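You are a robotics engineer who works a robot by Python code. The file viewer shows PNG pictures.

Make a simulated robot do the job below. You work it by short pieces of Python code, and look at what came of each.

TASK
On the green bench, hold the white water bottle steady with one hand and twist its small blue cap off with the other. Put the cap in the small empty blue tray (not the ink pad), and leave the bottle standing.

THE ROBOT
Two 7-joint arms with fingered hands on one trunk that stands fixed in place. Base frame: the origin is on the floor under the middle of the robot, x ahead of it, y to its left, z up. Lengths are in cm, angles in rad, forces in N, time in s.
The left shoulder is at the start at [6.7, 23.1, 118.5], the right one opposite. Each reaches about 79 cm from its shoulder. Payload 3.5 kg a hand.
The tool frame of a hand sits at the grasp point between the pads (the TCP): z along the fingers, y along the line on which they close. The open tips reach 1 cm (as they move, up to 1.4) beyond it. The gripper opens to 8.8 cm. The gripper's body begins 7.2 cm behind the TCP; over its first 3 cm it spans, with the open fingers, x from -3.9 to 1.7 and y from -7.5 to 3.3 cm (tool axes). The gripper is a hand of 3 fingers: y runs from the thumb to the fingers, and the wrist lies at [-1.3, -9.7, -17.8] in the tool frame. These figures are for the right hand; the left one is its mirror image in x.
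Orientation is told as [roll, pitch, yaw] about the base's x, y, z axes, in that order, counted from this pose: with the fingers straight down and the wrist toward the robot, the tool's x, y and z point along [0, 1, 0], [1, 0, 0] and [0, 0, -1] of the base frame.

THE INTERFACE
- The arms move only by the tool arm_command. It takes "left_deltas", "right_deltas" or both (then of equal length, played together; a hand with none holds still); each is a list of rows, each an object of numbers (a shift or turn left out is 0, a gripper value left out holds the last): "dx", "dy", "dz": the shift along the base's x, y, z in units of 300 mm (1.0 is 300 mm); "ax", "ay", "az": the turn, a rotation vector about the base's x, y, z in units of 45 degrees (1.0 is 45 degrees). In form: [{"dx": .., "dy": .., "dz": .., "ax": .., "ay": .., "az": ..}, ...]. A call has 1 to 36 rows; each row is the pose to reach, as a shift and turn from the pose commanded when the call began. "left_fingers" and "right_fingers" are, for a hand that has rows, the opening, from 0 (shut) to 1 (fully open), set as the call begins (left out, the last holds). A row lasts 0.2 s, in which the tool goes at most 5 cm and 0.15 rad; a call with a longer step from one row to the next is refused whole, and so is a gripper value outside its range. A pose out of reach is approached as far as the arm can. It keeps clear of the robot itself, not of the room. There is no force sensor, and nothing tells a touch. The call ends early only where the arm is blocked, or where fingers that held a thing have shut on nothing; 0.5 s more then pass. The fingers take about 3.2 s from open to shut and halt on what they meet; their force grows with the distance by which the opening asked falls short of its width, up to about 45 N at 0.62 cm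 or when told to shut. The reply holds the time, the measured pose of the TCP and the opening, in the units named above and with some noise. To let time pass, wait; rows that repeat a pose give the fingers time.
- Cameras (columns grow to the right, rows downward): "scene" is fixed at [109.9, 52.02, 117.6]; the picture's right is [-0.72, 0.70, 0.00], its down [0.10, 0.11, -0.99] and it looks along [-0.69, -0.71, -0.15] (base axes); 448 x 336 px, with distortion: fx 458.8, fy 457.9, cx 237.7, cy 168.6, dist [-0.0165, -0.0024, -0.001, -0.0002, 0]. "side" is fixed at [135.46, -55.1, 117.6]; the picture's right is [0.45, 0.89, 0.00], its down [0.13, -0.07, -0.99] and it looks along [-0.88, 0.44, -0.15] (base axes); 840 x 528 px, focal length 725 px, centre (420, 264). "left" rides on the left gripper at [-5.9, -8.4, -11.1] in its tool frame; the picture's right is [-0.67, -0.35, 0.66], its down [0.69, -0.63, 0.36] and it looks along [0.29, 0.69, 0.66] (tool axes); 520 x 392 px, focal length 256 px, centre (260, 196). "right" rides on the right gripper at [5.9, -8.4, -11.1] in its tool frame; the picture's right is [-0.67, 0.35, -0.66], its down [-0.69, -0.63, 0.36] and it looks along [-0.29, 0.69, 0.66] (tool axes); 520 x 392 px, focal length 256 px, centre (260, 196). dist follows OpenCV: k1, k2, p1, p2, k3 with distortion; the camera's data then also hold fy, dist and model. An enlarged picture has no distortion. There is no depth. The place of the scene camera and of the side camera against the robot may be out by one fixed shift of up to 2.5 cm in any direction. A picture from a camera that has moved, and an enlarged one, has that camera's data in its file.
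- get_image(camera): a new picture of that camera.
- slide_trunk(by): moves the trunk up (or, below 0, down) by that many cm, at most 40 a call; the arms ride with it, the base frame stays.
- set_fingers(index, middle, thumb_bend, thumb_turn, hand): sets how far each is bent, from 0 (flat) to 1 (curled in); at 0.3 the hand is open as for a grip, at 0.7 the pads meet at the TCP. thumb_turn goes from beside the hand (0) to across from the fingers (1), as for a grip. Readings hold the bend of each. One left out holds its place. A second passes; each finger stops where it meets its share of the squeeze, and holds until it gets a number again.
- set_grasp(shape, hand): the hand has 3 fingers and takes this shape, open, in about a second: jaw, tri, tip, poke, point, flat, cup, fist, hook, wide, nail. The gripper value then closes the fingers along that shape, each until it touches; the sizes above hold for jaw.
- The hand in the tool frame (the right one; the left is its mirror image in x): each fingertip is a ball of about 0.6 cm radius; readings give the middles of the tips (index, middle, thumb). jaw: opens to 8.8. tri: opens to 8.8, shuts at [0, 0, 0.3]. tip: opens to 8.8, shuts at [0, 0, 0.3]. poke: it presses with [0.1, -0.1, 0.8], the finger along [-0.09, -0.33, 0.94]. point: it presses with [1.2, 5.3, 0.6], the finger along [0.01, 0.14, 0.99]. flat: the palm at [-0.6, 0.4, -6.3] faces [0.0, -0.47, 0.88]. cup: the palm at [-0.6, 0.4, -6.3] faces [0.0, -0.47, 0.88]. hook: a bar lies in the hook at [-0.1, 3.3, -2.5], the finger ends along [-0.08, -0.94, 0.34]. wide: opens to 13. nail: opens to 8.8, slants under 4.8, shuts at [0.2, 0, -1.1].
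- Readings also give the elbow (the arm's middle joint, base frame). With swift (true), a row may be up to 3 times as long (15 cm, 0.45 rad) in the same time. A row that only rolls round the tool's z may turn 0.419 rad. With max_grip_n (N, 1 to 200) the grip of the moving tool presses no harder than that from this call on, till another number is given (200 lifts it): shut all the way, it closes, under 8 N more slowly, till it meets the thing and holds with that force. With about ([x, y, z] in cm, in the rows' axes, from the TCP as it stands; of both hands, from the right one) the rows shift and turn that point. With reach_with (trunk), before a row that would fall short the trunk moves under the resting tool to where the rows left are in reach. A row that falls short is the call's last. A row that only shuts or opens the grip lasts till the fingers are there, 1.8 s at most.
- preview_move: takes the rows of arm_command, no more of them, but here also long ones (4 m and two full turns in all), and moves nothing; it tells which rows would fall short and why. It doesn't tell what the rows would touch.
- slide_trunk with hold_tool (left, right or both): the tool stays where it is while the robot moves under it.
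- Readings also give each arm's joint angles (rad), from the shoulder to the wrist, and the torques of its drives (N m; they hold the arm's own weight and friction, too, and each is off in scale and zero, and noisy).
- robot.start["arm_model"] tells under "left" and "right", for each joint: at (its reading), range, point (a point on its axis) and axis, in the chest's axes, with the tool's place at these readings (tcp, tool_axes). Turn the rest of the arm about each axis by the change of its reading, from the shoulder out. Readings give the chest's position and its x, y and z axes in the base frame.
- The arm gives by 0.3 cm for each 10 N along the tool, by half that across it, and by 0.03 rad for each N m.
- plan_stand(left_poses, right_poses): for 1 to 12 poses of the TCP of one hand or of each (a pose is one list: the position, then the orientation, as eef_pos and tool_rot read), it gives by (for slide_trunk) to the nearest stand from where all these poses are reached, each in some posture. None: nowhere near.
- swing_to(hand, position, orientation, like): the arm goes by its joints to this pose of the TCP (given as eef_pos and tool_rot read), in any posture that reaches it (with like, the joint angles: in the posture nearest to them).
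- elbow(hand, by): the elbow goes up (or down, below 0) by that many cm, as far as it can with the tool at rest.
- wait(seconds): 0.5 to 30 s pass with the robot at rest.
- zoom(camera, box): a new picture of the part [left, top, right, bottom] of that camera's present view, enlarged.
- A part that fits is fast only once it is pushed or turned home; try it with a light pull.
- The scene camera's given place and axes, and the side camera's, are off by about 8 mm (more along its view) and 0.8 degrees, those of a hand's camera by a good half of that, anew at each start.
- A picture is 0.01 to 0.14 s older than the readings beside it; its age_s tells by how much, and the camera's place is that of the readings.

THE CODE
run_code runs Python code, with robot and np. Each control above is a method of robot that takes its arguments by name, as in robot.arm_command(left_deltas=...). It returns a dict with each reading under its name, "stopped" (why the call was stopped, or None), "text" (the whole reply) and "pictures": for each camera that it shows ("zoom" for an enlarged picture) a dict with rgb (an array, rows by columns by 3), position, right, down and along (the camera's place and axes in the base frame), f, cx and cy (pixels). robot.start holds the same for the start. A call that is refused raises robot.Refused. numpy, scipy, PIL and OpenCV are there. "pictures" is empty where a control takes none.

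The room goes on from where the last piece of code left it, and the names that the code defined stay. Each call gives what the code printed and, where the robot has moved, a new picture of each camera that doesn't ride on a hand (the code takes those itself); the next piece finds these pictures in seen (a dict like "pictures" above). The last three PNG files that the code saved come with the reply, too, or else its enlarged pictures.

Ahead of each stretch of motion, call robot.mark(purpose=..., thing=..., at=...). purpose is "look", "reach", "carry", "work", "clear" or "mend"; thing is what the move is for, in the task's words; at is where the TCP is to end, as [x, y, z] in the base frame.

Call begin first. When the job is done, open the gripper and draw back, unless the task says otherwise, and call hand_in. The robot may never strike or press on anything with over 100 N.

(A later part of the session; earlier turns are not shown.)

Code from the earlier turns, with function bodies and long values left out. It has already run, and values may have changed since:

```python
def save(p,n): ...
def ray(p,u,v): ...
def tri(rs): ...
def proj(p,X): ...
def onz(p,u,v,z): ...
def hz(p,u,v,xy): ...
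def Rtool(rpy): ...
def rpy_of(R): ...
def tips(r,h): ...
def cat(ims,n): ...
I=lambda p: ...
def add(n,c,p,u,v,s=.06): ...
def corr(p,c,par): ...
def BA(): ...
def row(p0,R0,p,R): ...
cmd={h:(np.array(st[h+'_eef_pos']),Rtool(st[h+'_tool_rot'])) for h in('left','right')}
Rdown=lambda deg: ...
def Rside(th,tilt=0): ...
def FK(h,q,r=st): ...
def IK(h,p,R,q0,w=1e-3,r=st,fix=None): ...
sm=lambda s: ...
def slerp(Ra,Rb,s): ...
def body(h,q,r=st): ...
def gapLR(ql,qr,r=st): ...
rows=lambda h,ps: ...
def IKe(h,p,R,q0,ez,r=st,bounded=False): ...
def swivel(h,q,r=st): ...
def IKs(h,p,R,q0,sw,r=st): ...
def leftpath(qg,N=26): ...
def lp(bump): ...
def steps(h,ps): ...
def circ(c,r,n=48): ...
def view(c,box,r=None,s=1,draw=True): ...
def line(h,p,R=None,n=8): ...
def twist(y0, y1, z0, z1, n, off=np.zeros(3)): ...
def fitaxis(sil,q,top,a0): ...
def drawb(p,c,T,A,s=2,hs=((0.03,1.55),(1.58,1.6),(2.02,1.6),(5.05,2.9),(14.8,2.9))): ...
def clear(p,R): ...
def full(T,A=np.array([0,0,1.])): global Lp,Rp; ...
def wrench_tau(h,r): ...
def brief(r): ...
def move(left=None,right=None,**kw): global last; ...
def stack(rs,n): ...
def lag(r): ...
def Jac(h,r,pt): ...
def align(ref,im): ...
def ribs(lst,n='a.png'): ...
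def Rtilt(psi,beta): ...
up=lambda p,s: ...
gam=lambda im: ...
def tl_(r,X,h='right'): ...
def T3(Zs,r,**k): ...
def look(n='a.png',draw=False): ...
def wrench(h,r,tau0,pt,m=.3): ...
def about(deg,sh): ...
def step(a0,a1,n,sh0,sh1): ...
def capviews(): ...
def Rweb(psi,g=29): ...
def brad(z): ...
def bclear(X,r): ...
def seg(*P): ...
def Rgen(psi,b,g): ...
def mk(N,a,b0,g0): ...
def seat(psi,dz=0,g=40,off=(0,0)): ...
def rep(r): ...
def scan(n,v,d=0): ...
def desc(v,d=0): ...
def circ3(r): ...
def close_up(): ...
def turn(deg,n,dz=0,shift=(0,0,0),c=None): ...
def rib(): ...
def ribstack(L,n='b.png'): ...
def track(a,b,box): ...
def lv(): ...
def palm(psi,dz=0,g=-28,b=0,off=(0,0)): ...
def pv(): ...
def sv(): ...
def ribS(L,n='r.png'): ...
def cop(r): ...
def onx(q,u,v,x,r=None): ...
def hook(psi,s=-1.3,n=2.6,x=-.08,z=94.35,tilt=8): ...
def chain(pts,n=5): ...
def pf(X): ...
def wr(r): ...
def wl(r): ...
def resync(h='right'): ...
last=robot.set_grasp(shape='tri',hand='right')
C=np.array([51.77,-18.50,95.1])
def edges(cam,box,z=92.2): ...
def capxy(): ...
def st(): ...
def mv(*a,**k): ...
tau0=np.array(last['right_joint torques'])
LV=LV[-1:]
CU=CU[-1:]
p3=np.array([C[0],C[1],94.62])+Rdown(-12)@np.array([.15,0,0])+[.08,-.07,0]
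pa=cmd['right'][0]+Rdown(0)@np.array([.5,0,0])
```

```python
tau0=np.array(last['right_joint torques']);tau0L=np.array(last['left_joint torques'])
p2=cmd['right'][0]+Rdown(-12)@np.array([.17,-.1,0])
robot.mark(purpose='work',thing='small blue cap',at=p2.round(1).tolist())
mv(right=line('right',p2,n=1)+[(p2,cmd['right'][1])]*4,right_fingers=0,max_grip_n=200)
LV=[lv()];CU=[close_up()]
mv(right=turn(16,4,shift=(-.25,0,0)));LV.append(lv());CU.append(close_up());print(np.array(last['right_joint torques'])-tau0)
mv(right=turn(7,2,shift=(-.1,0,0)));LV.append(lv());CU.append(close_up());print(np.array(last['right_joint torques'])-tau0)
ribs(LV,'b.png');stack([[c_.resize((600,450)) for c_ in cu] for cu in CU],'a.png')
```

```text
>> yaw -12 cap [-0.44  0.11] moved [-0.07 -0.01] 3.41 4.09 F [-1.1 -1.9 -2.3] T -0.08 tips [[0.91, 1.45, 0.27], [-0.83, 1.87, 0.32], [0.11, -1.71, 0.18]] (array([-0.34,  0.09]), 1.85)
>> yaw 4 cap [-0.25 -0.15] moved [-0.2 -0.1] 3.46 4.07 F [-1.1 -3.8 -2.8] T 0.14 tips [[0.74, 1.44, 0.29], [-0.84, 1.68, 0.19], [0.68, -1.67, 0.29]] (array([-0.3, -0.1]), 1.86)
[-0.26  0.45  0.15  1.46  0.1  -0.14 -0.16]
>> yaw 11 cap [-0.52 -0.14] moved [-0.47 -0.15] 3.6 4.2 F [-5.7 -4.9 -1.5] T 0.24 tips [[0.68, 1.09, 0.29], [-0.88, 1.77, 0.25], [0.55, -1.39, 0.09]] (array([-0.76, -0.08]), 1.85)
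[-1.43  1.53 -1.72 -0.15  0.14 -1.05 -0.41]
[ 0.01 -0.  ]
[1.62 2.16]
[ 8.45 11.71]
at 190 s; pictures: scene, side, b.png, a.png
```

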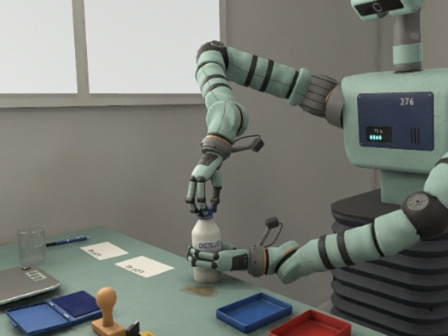

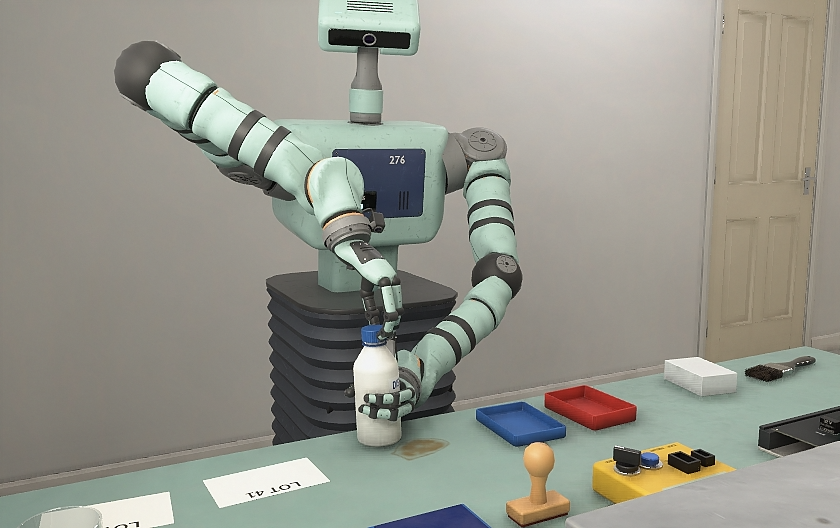

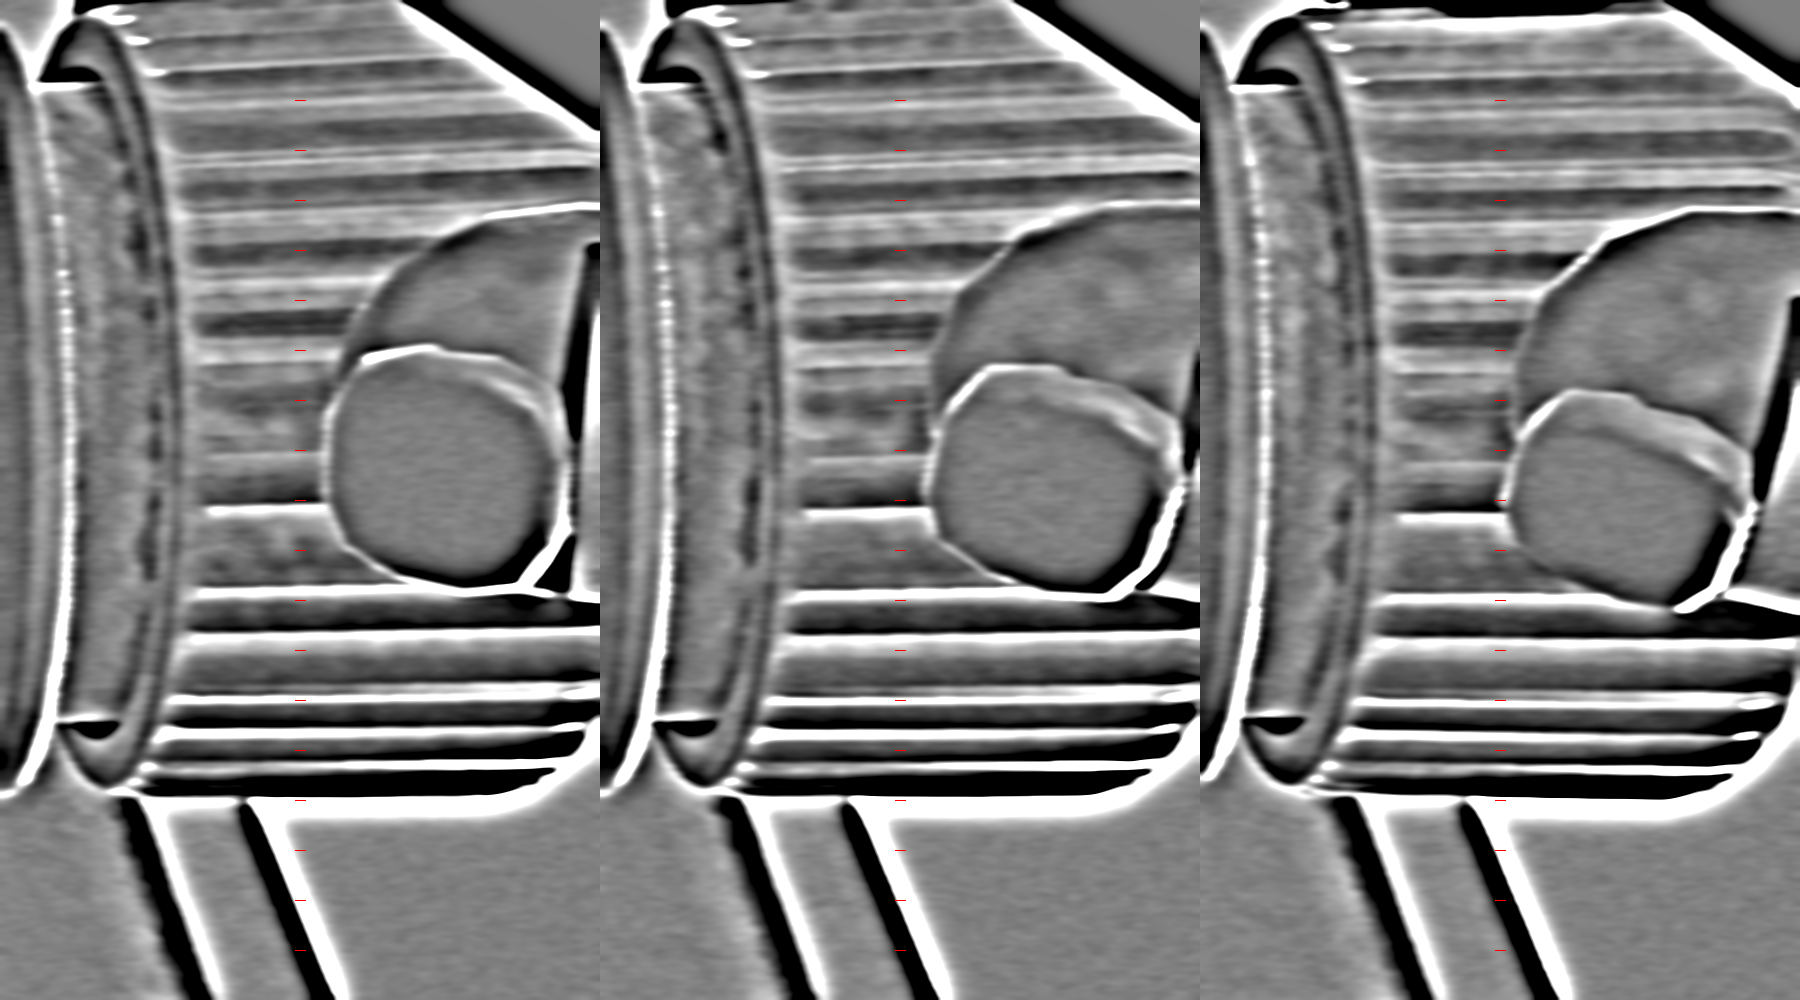

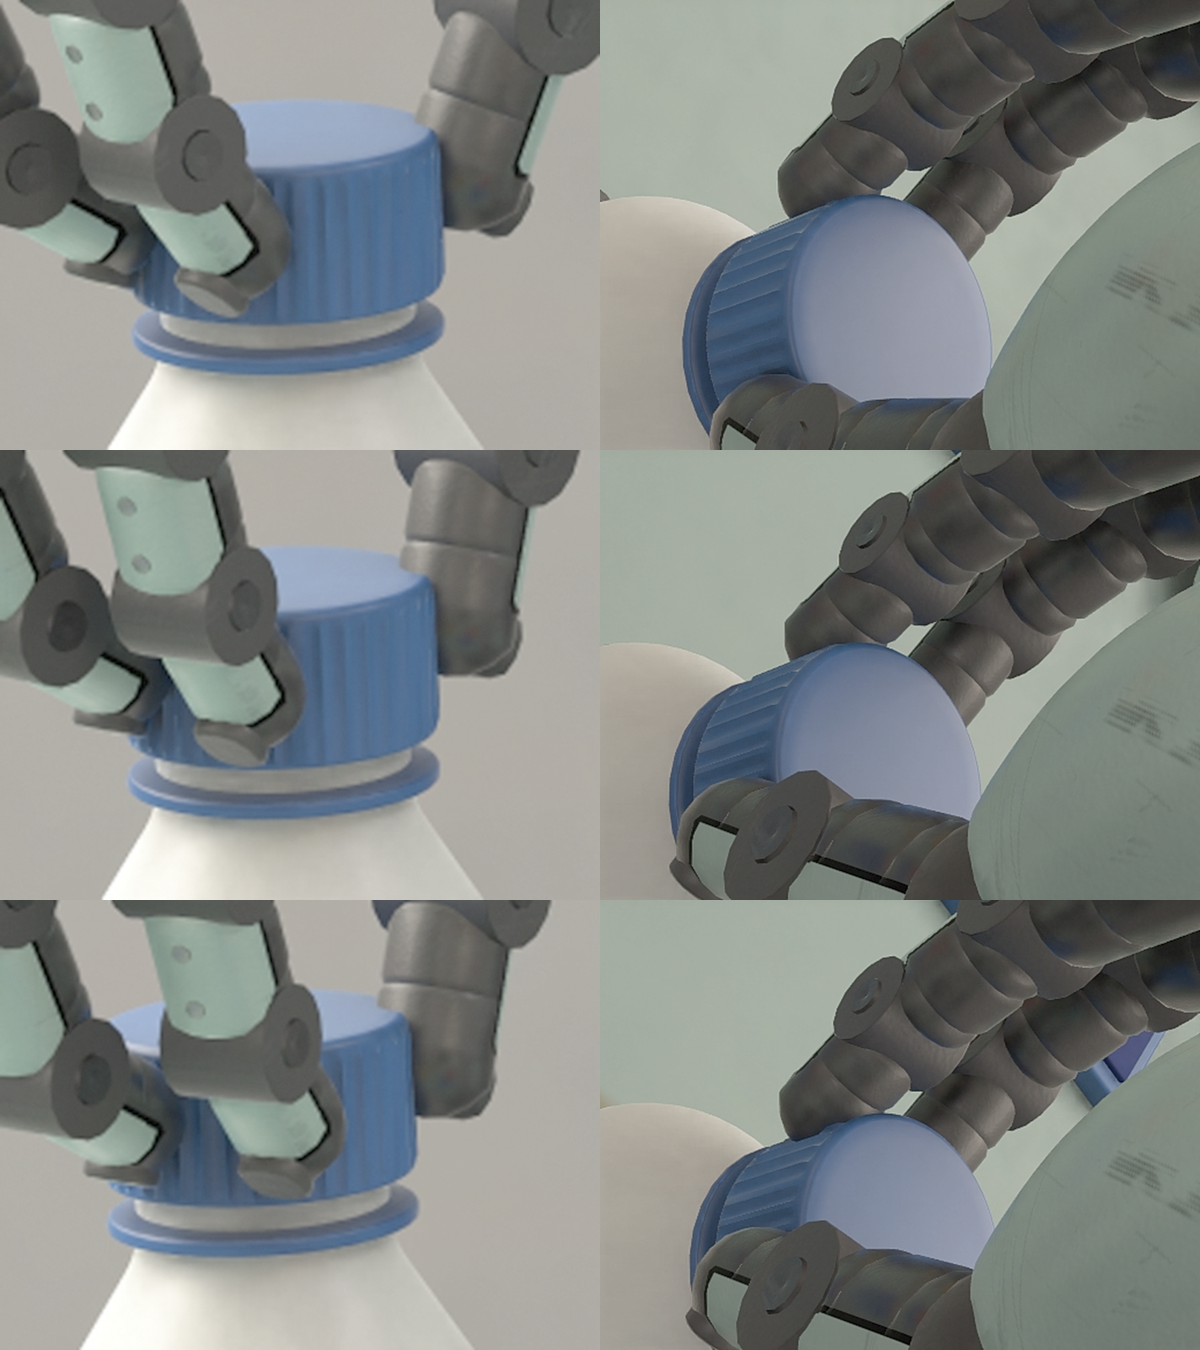

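```python
robot.mark(purpose='mend',thing='small blue cap',at=[51.8,-18.5,94.7])
mv(right=line('right',cmd['right'][0]+Rdown(11)@np.array([.1,0,0]),n=2),right_fingers=.5)
p3=np.array([C[0],C[1],94.62])+Rdown(-10)@np.array([-.02,0,0])+[.08,-.07,0]
mv(right=line('right',p3,Rweb(-10,2),n=4))
tau0=np.array(last['right_joint torques']);tau0L=np.array(last['left_joint torques'])
robot.mark(purpose='work',thing='small blue cap',at=p3.round(1).tolist())
mv(right=[cmd['right']]*5,right_fingers=0)
LV=[lv()];CU=[close_up()]
mv(right=turn(14,4,shift=(-.25,0,0)));LV.append(lv());CU.append(close_up());print(np.array(last['right_joint torques'])-tau0)
stack([[c_.resize((600,450)) for c_ in cu] for cu in CU],'a.png')
```

```text
>> yaw 11 cap [-0.27 -0.04] moved [-0.05 -0.03] 3.41 4.07 F [ 1.1  0.1 -0.4] T -0.12 tips [[0.75, 2.8, 0.28], [-0.76, 2.79, 0.29], [0.04, -2.92, 0.2]] (array([ 0.01, -0.01]), 2.91)
>> yaw -10 cap [-0.05 -0.1 ] moved [-0.06 -0.01] 3.41 4.07 F [-0.2 -1.5 -2.1] T 0.0 tips [[0.75, 2.8, 0.28], [-0.76, 2.79, 0.29], [0.04, -2.92, 0.2]] (array([ 0.01, -0.01]), 2.91)
>> yaw -10 cap [-0.08 -0.14] moved [-0.08 -0.02] 3.41 4.03 F [ 1.4 -1.  -0.9] T -0.02 tips [[0.84, 1.66, 0.25], [-0.8, 1.69, 0.37], [0.1, -1.82, 0.15]] (array([-0.01,  0.02]), 1.85)
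>> yaw 4 cap [ 0.13 -0.23] moved [-0.14  0.03] 3.42 4.02 F [ 0.2 -0.   0.1] T 0.17 tips [[0.68, 1.76, 0.28], [-0.96, 1.6, 0.37], [0.58, -1.87, 0.17]] (array([ 0.03, -0.04]), 1.91)
[-0.93  0.24  0.41  0.37 -0.1   0.04 -0.13]
at 197 s; pictures: scene, side, a.png
```

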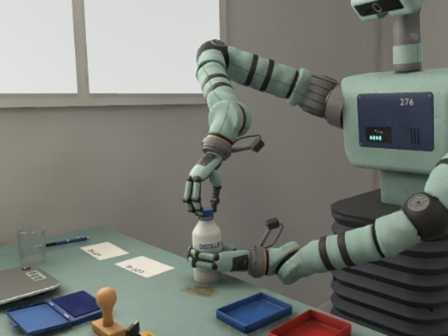

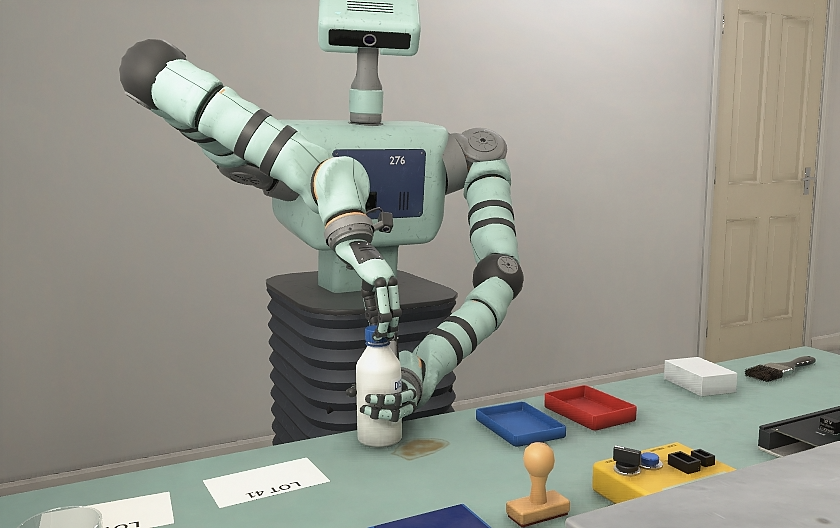

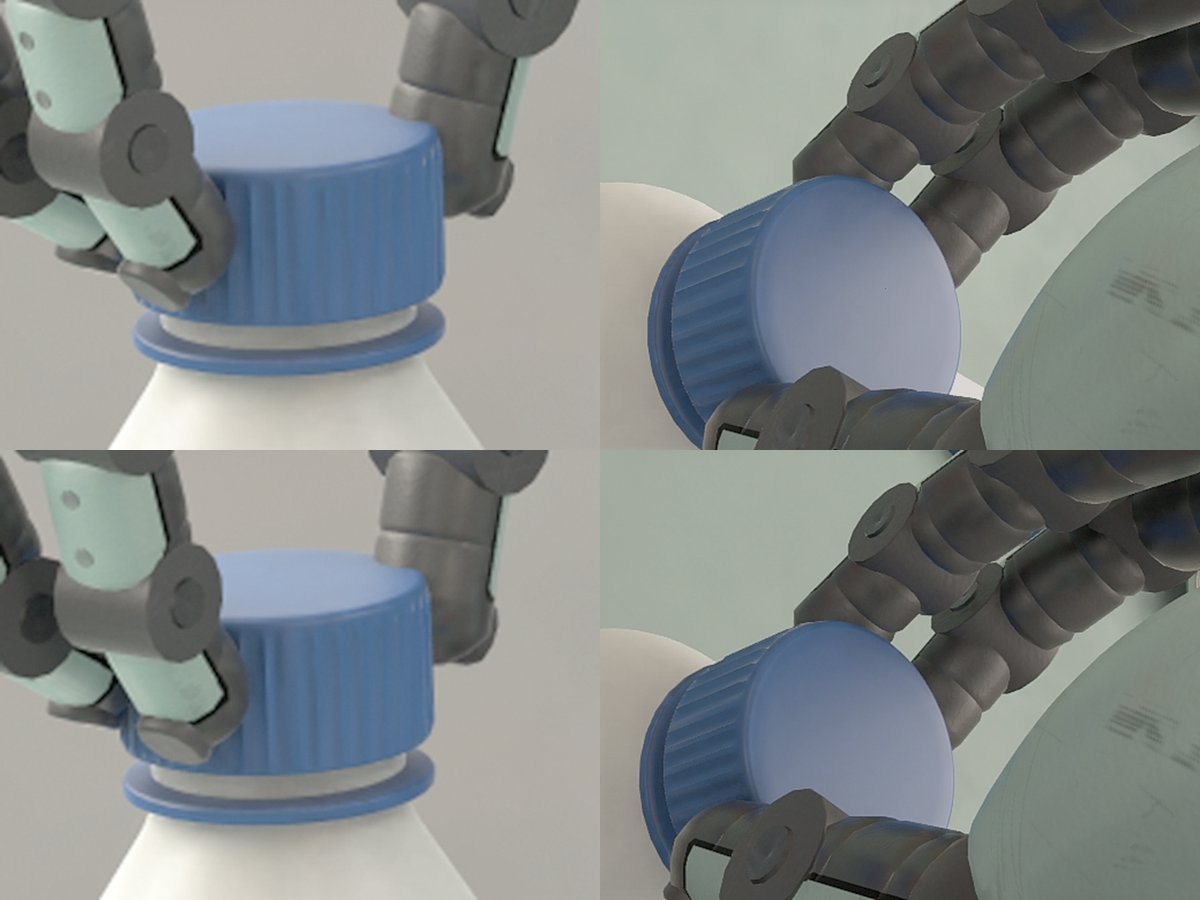

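```python
LV=LV[-1:];CU=CU[-1:]
for i in range(4):
    mv(right=turn(6,2,shift=(-.05,0,0)));LV.append(lv());CU.append(close_up());print(np.array(last['right_joint torques'])-tau0);wl(last)
    xc=circ3(last)[0][0];t=np.array(last['right_fingertips'])
    if xc<-.22 or xc>.45 or t[2,0]>1.35:break
ribs([LV[0]]+LV[1:][-2:],'b.png');stack([[c_.resize((500,375)) for c_ in cu] for cu in CU],'a.png')
```

```text
>> yaw 9 cap [ 0.15 -0.25] moved [-0.16 -0.05] 3.42 3.96 F [-0.2 -0.9 -0.9] T 0.32 tips [[0.68, 1.76, 0.28], [-0.87, 1.5, 0.35], [0.69, -1.82, 0.26]] (array([ 0.18, -0.03]), 1.86)
[ 0.12 -1.06  0.46  0.25 -0.1  -0.07 -0.29]
left [ 1.08 -0.1  -1.05 -0.03 -0.08  0.01]
>> yaw 15 cap [ 0.23 -0.26] moved [-0.11 -0.05] 3.41 3.87 F [ 3.5 -0.7 -1.6] T 0.64 tips [[0.73, 1.87, 0.29], [-0.87, 1.5, 0.35], [0.55, -1.84, 0.21]] (array([0.31, 0.03]), 1.89)
[ 0.21 -1.07  1.86  1.46 -0.09  0.79 -0.39]
left [ 1.69 -2.1  -1.93 -0.05 -0.03 -0.04]
>> yaw 21 cap [ 0.21 -0.29] moved [-0.09 -0.16] 3.41 3.82 F [ 5.2 -0.9 -1.3] T 0.63 tips [[0.6, 1.83, 0.26], [-1.0, 1.45, 0.2], [0.79, -1.78, 0.24]] (array([ 0.19, -0.  ]), 1.88)
[ 0.22 -1.67  1.94  2.39  0.07  1.06 -0.33]
left [ 2.44 -1.95 -2.33 -0.   -0.04 -0.15]
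>> yaw 27 cap [ 0.46 -0.31] moved [-0.02 -0.15] 3.39 3.81 F [ 5.8  1.5 -2.4] T 0.81 tips [[0.6, 1.83, 0.26], [-0.93, 1.27, 0.3], [0.97, -1.74, 0.1]] (array([0.4 , 0.01]), 1.84)
[ 1.28 -1.94  2.76  1.68  0.06  1.37 -0.4 ]
left [ 0.72 -1.95 -0.69  0.16 -0.18 -0.51]
[ 0.01 -0.  ]
[-0.75 -3.24]
[ 7.05 -4.41]
at 201 s; pictures: scene, side, b.png, a.png
```

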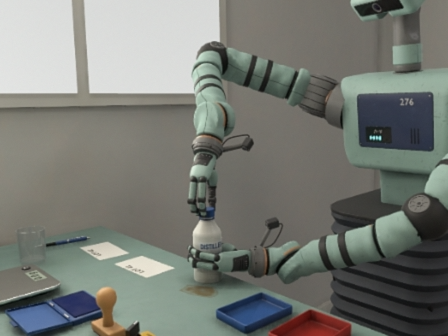

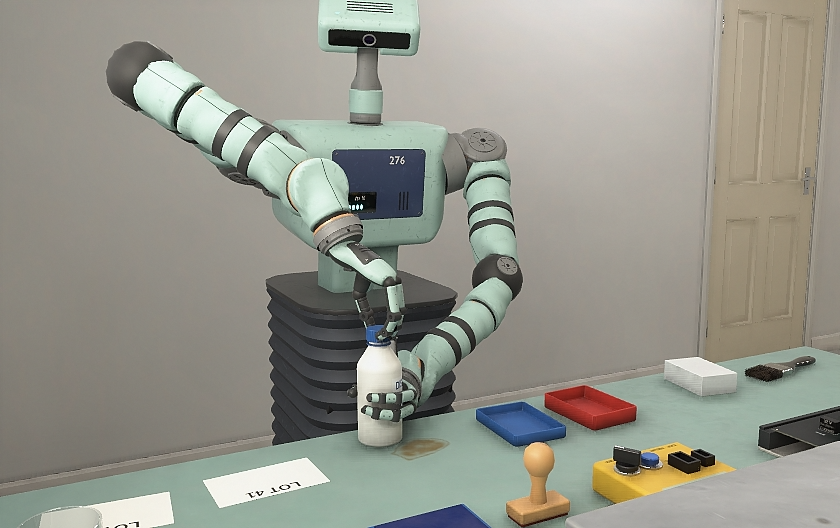

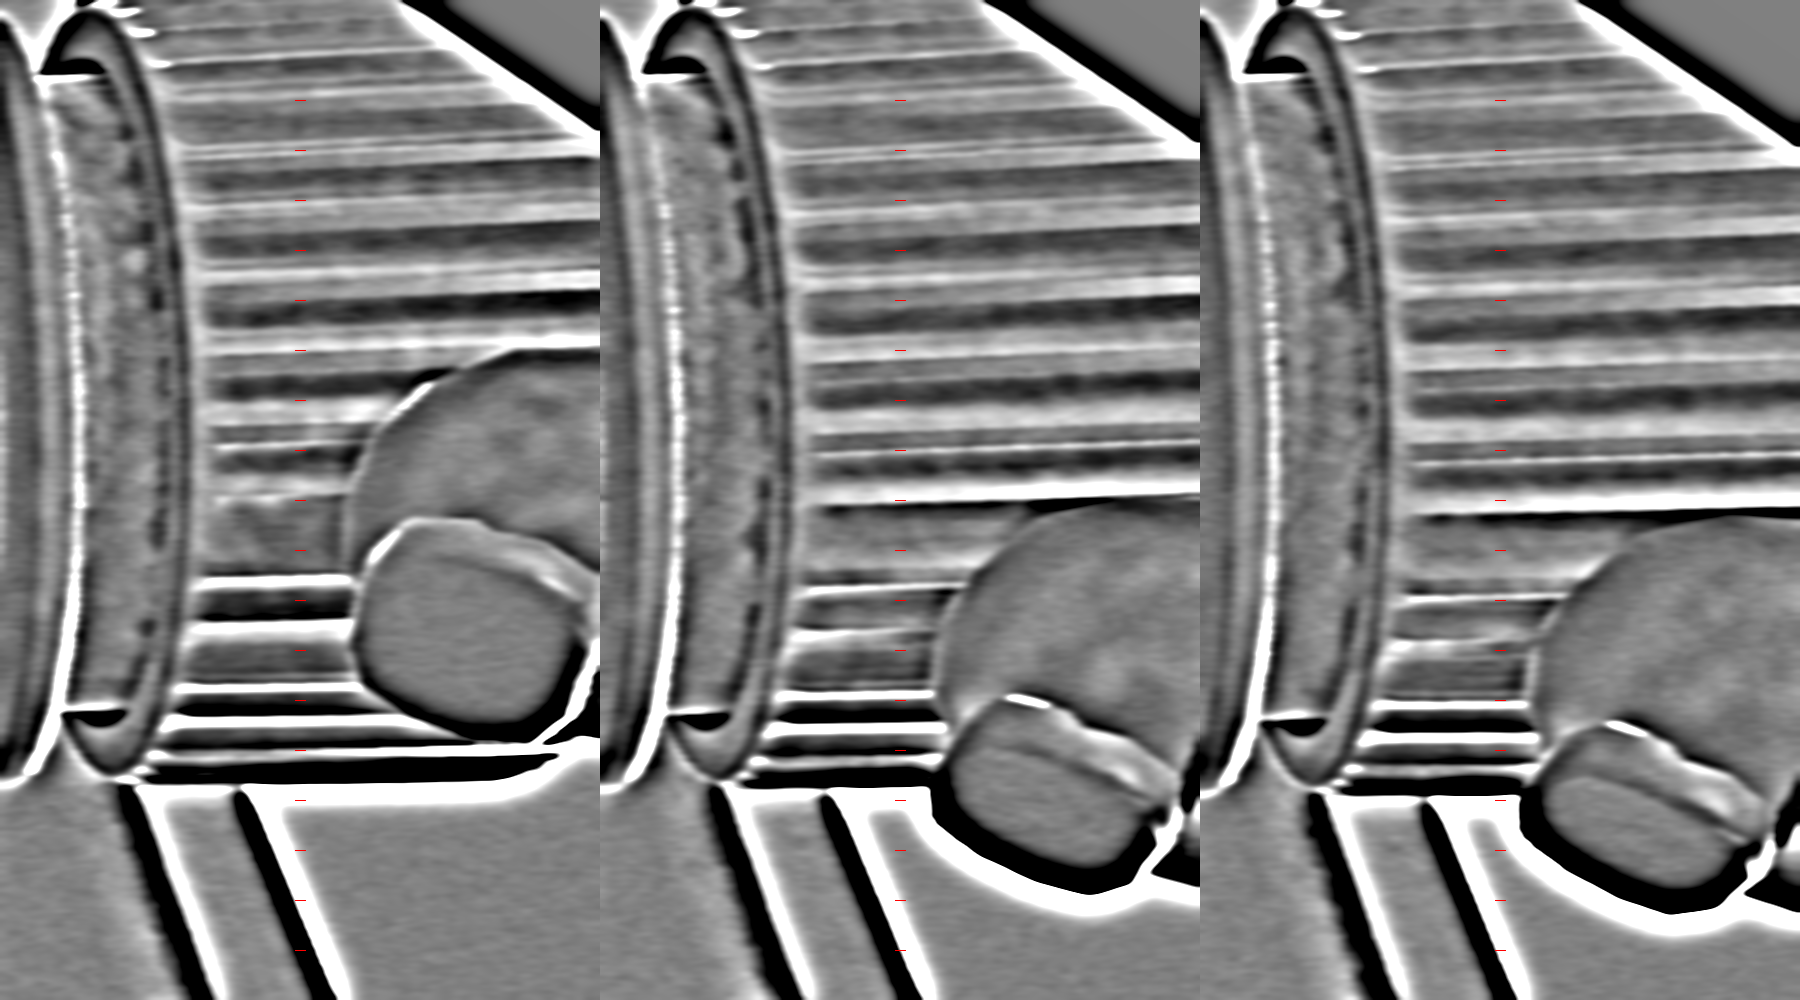

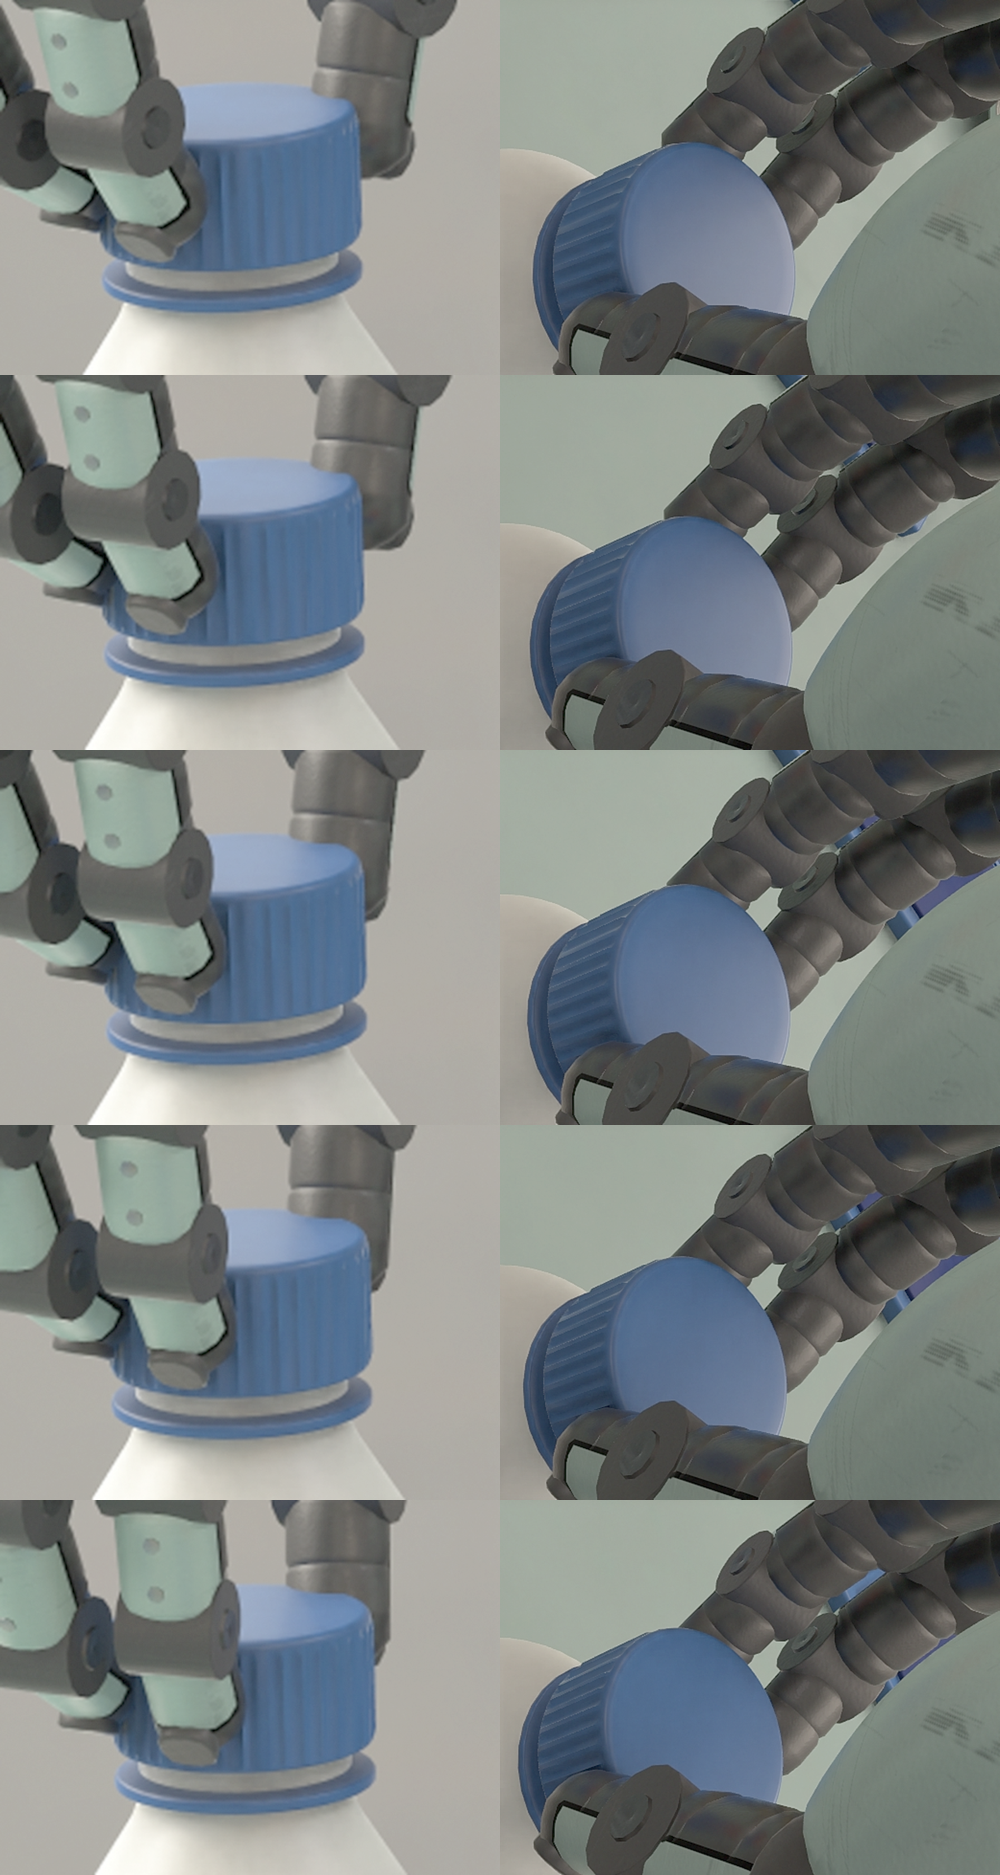

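```python
La=lv()
robot.mark(purpose='work',thing='twist the blue cap',at=[float(v) for v in cmd['right'][0]])
mv(right=turn(6,1))
t=np.array(last['right_fingertips'])
if t[2,0]<1.2: mv(right=turn(6,1))
Lb=lv();ribs([La,Lb])
```

```text
>> yaw 33 cap [ 0.57 -0.31] moved [ 0.08 -0.19] 3.41 3.79 F [ 5.9  3.9 -0.1] T 0.74 tips [[0.6, 1.83, 0.26], [-1.03, 1.2, 0.2], [1.2, -1.76, 0.16]] (array([ 0.39, -0.05]), 1.89)
[-0.  0.]
[ 0.67 -4.67]
at 201 s; pictures: scene, side, a.png
```

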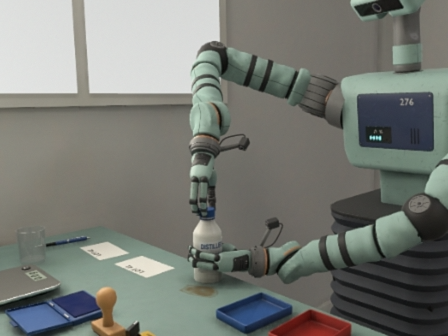

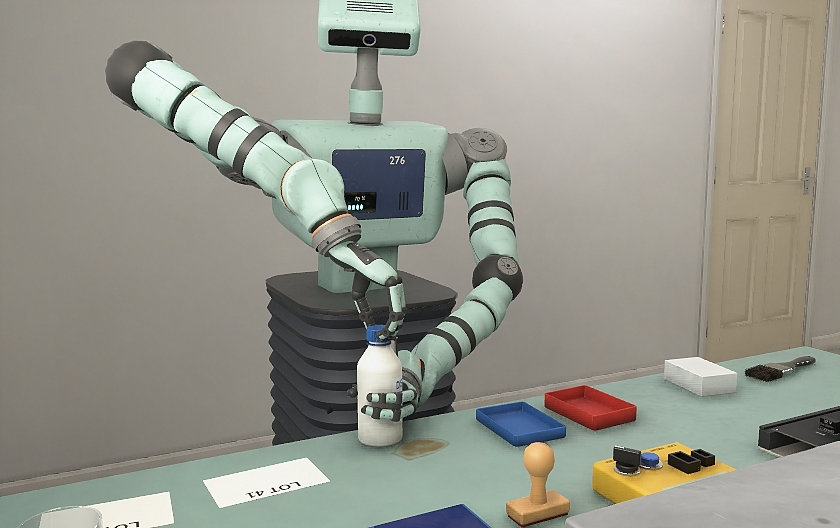

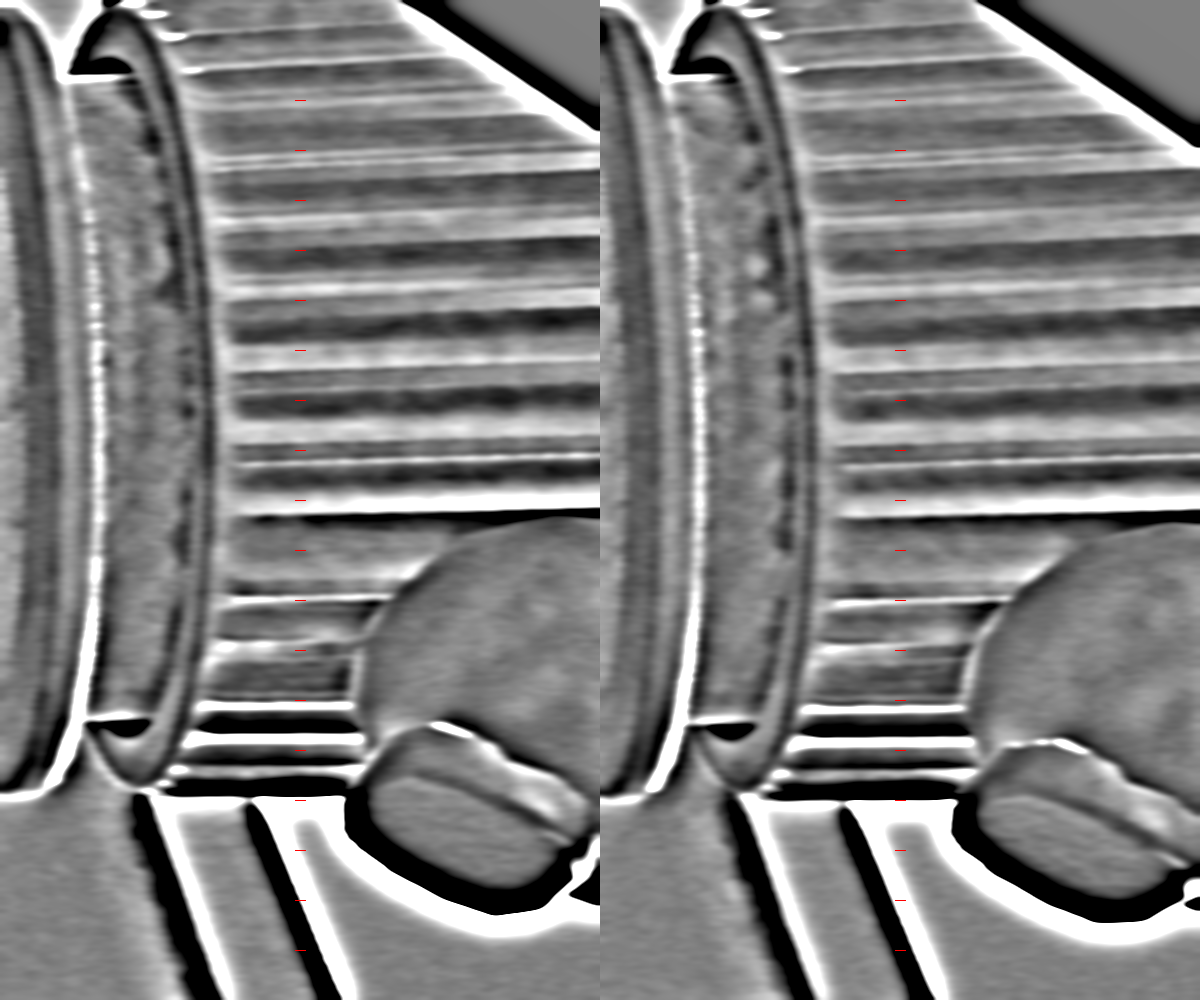

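```python
robot.mark(purpose='mend',thing='let go of the cap after the slip',at=[float(v) for v in cmd['right'][0]])
mv(right=[cmd['right']],right_fingers=.55)
import os
print(sorted([(round(os.path.getmtime(f)),f) for f in os.listdir('.') if f.endswith('.png')])[-40:])
```

```text
>> yaw 34 cap [ 0.37 -0.24] moved [ 0.02 -0.06] 3.4 4.03 F [1.2 3.8 3.4] T 0.09 tips [[0.74, 2.95, 0.38], [-0.7, 2.98, 0.25], [0.1, -3.1, 0.21]] (array([-0.04, -0.03]), 3.08)
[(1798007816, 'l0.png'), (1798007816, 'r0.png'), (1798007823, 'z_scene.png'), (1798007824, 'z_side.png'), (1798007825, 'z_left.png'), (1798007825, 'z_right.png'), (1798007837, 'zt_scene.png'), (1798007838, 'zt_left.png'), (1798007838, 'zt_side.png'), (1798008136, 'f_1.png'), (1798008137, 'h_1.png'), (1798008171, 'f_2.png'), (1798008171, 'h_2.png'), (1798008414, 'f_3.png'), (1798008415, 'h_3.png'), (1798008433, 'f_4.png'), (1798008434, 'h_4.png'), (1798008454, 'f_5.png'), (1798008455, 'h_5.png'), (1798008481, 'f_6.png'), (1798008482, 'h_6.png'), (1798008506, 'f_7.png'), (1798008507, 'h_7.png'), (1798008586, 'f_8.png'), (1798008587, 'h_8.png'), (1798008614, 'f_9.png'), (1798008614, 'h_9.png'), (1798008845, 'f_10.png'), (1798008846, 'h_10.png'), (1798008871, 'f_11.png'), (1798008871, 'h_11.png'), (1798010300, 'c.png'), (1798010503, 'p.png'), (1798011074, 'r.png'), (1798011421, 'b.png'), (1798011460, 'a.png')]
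at 204 s; pictures: scene, side, 794_zoom.png, 795_zoom.png
```

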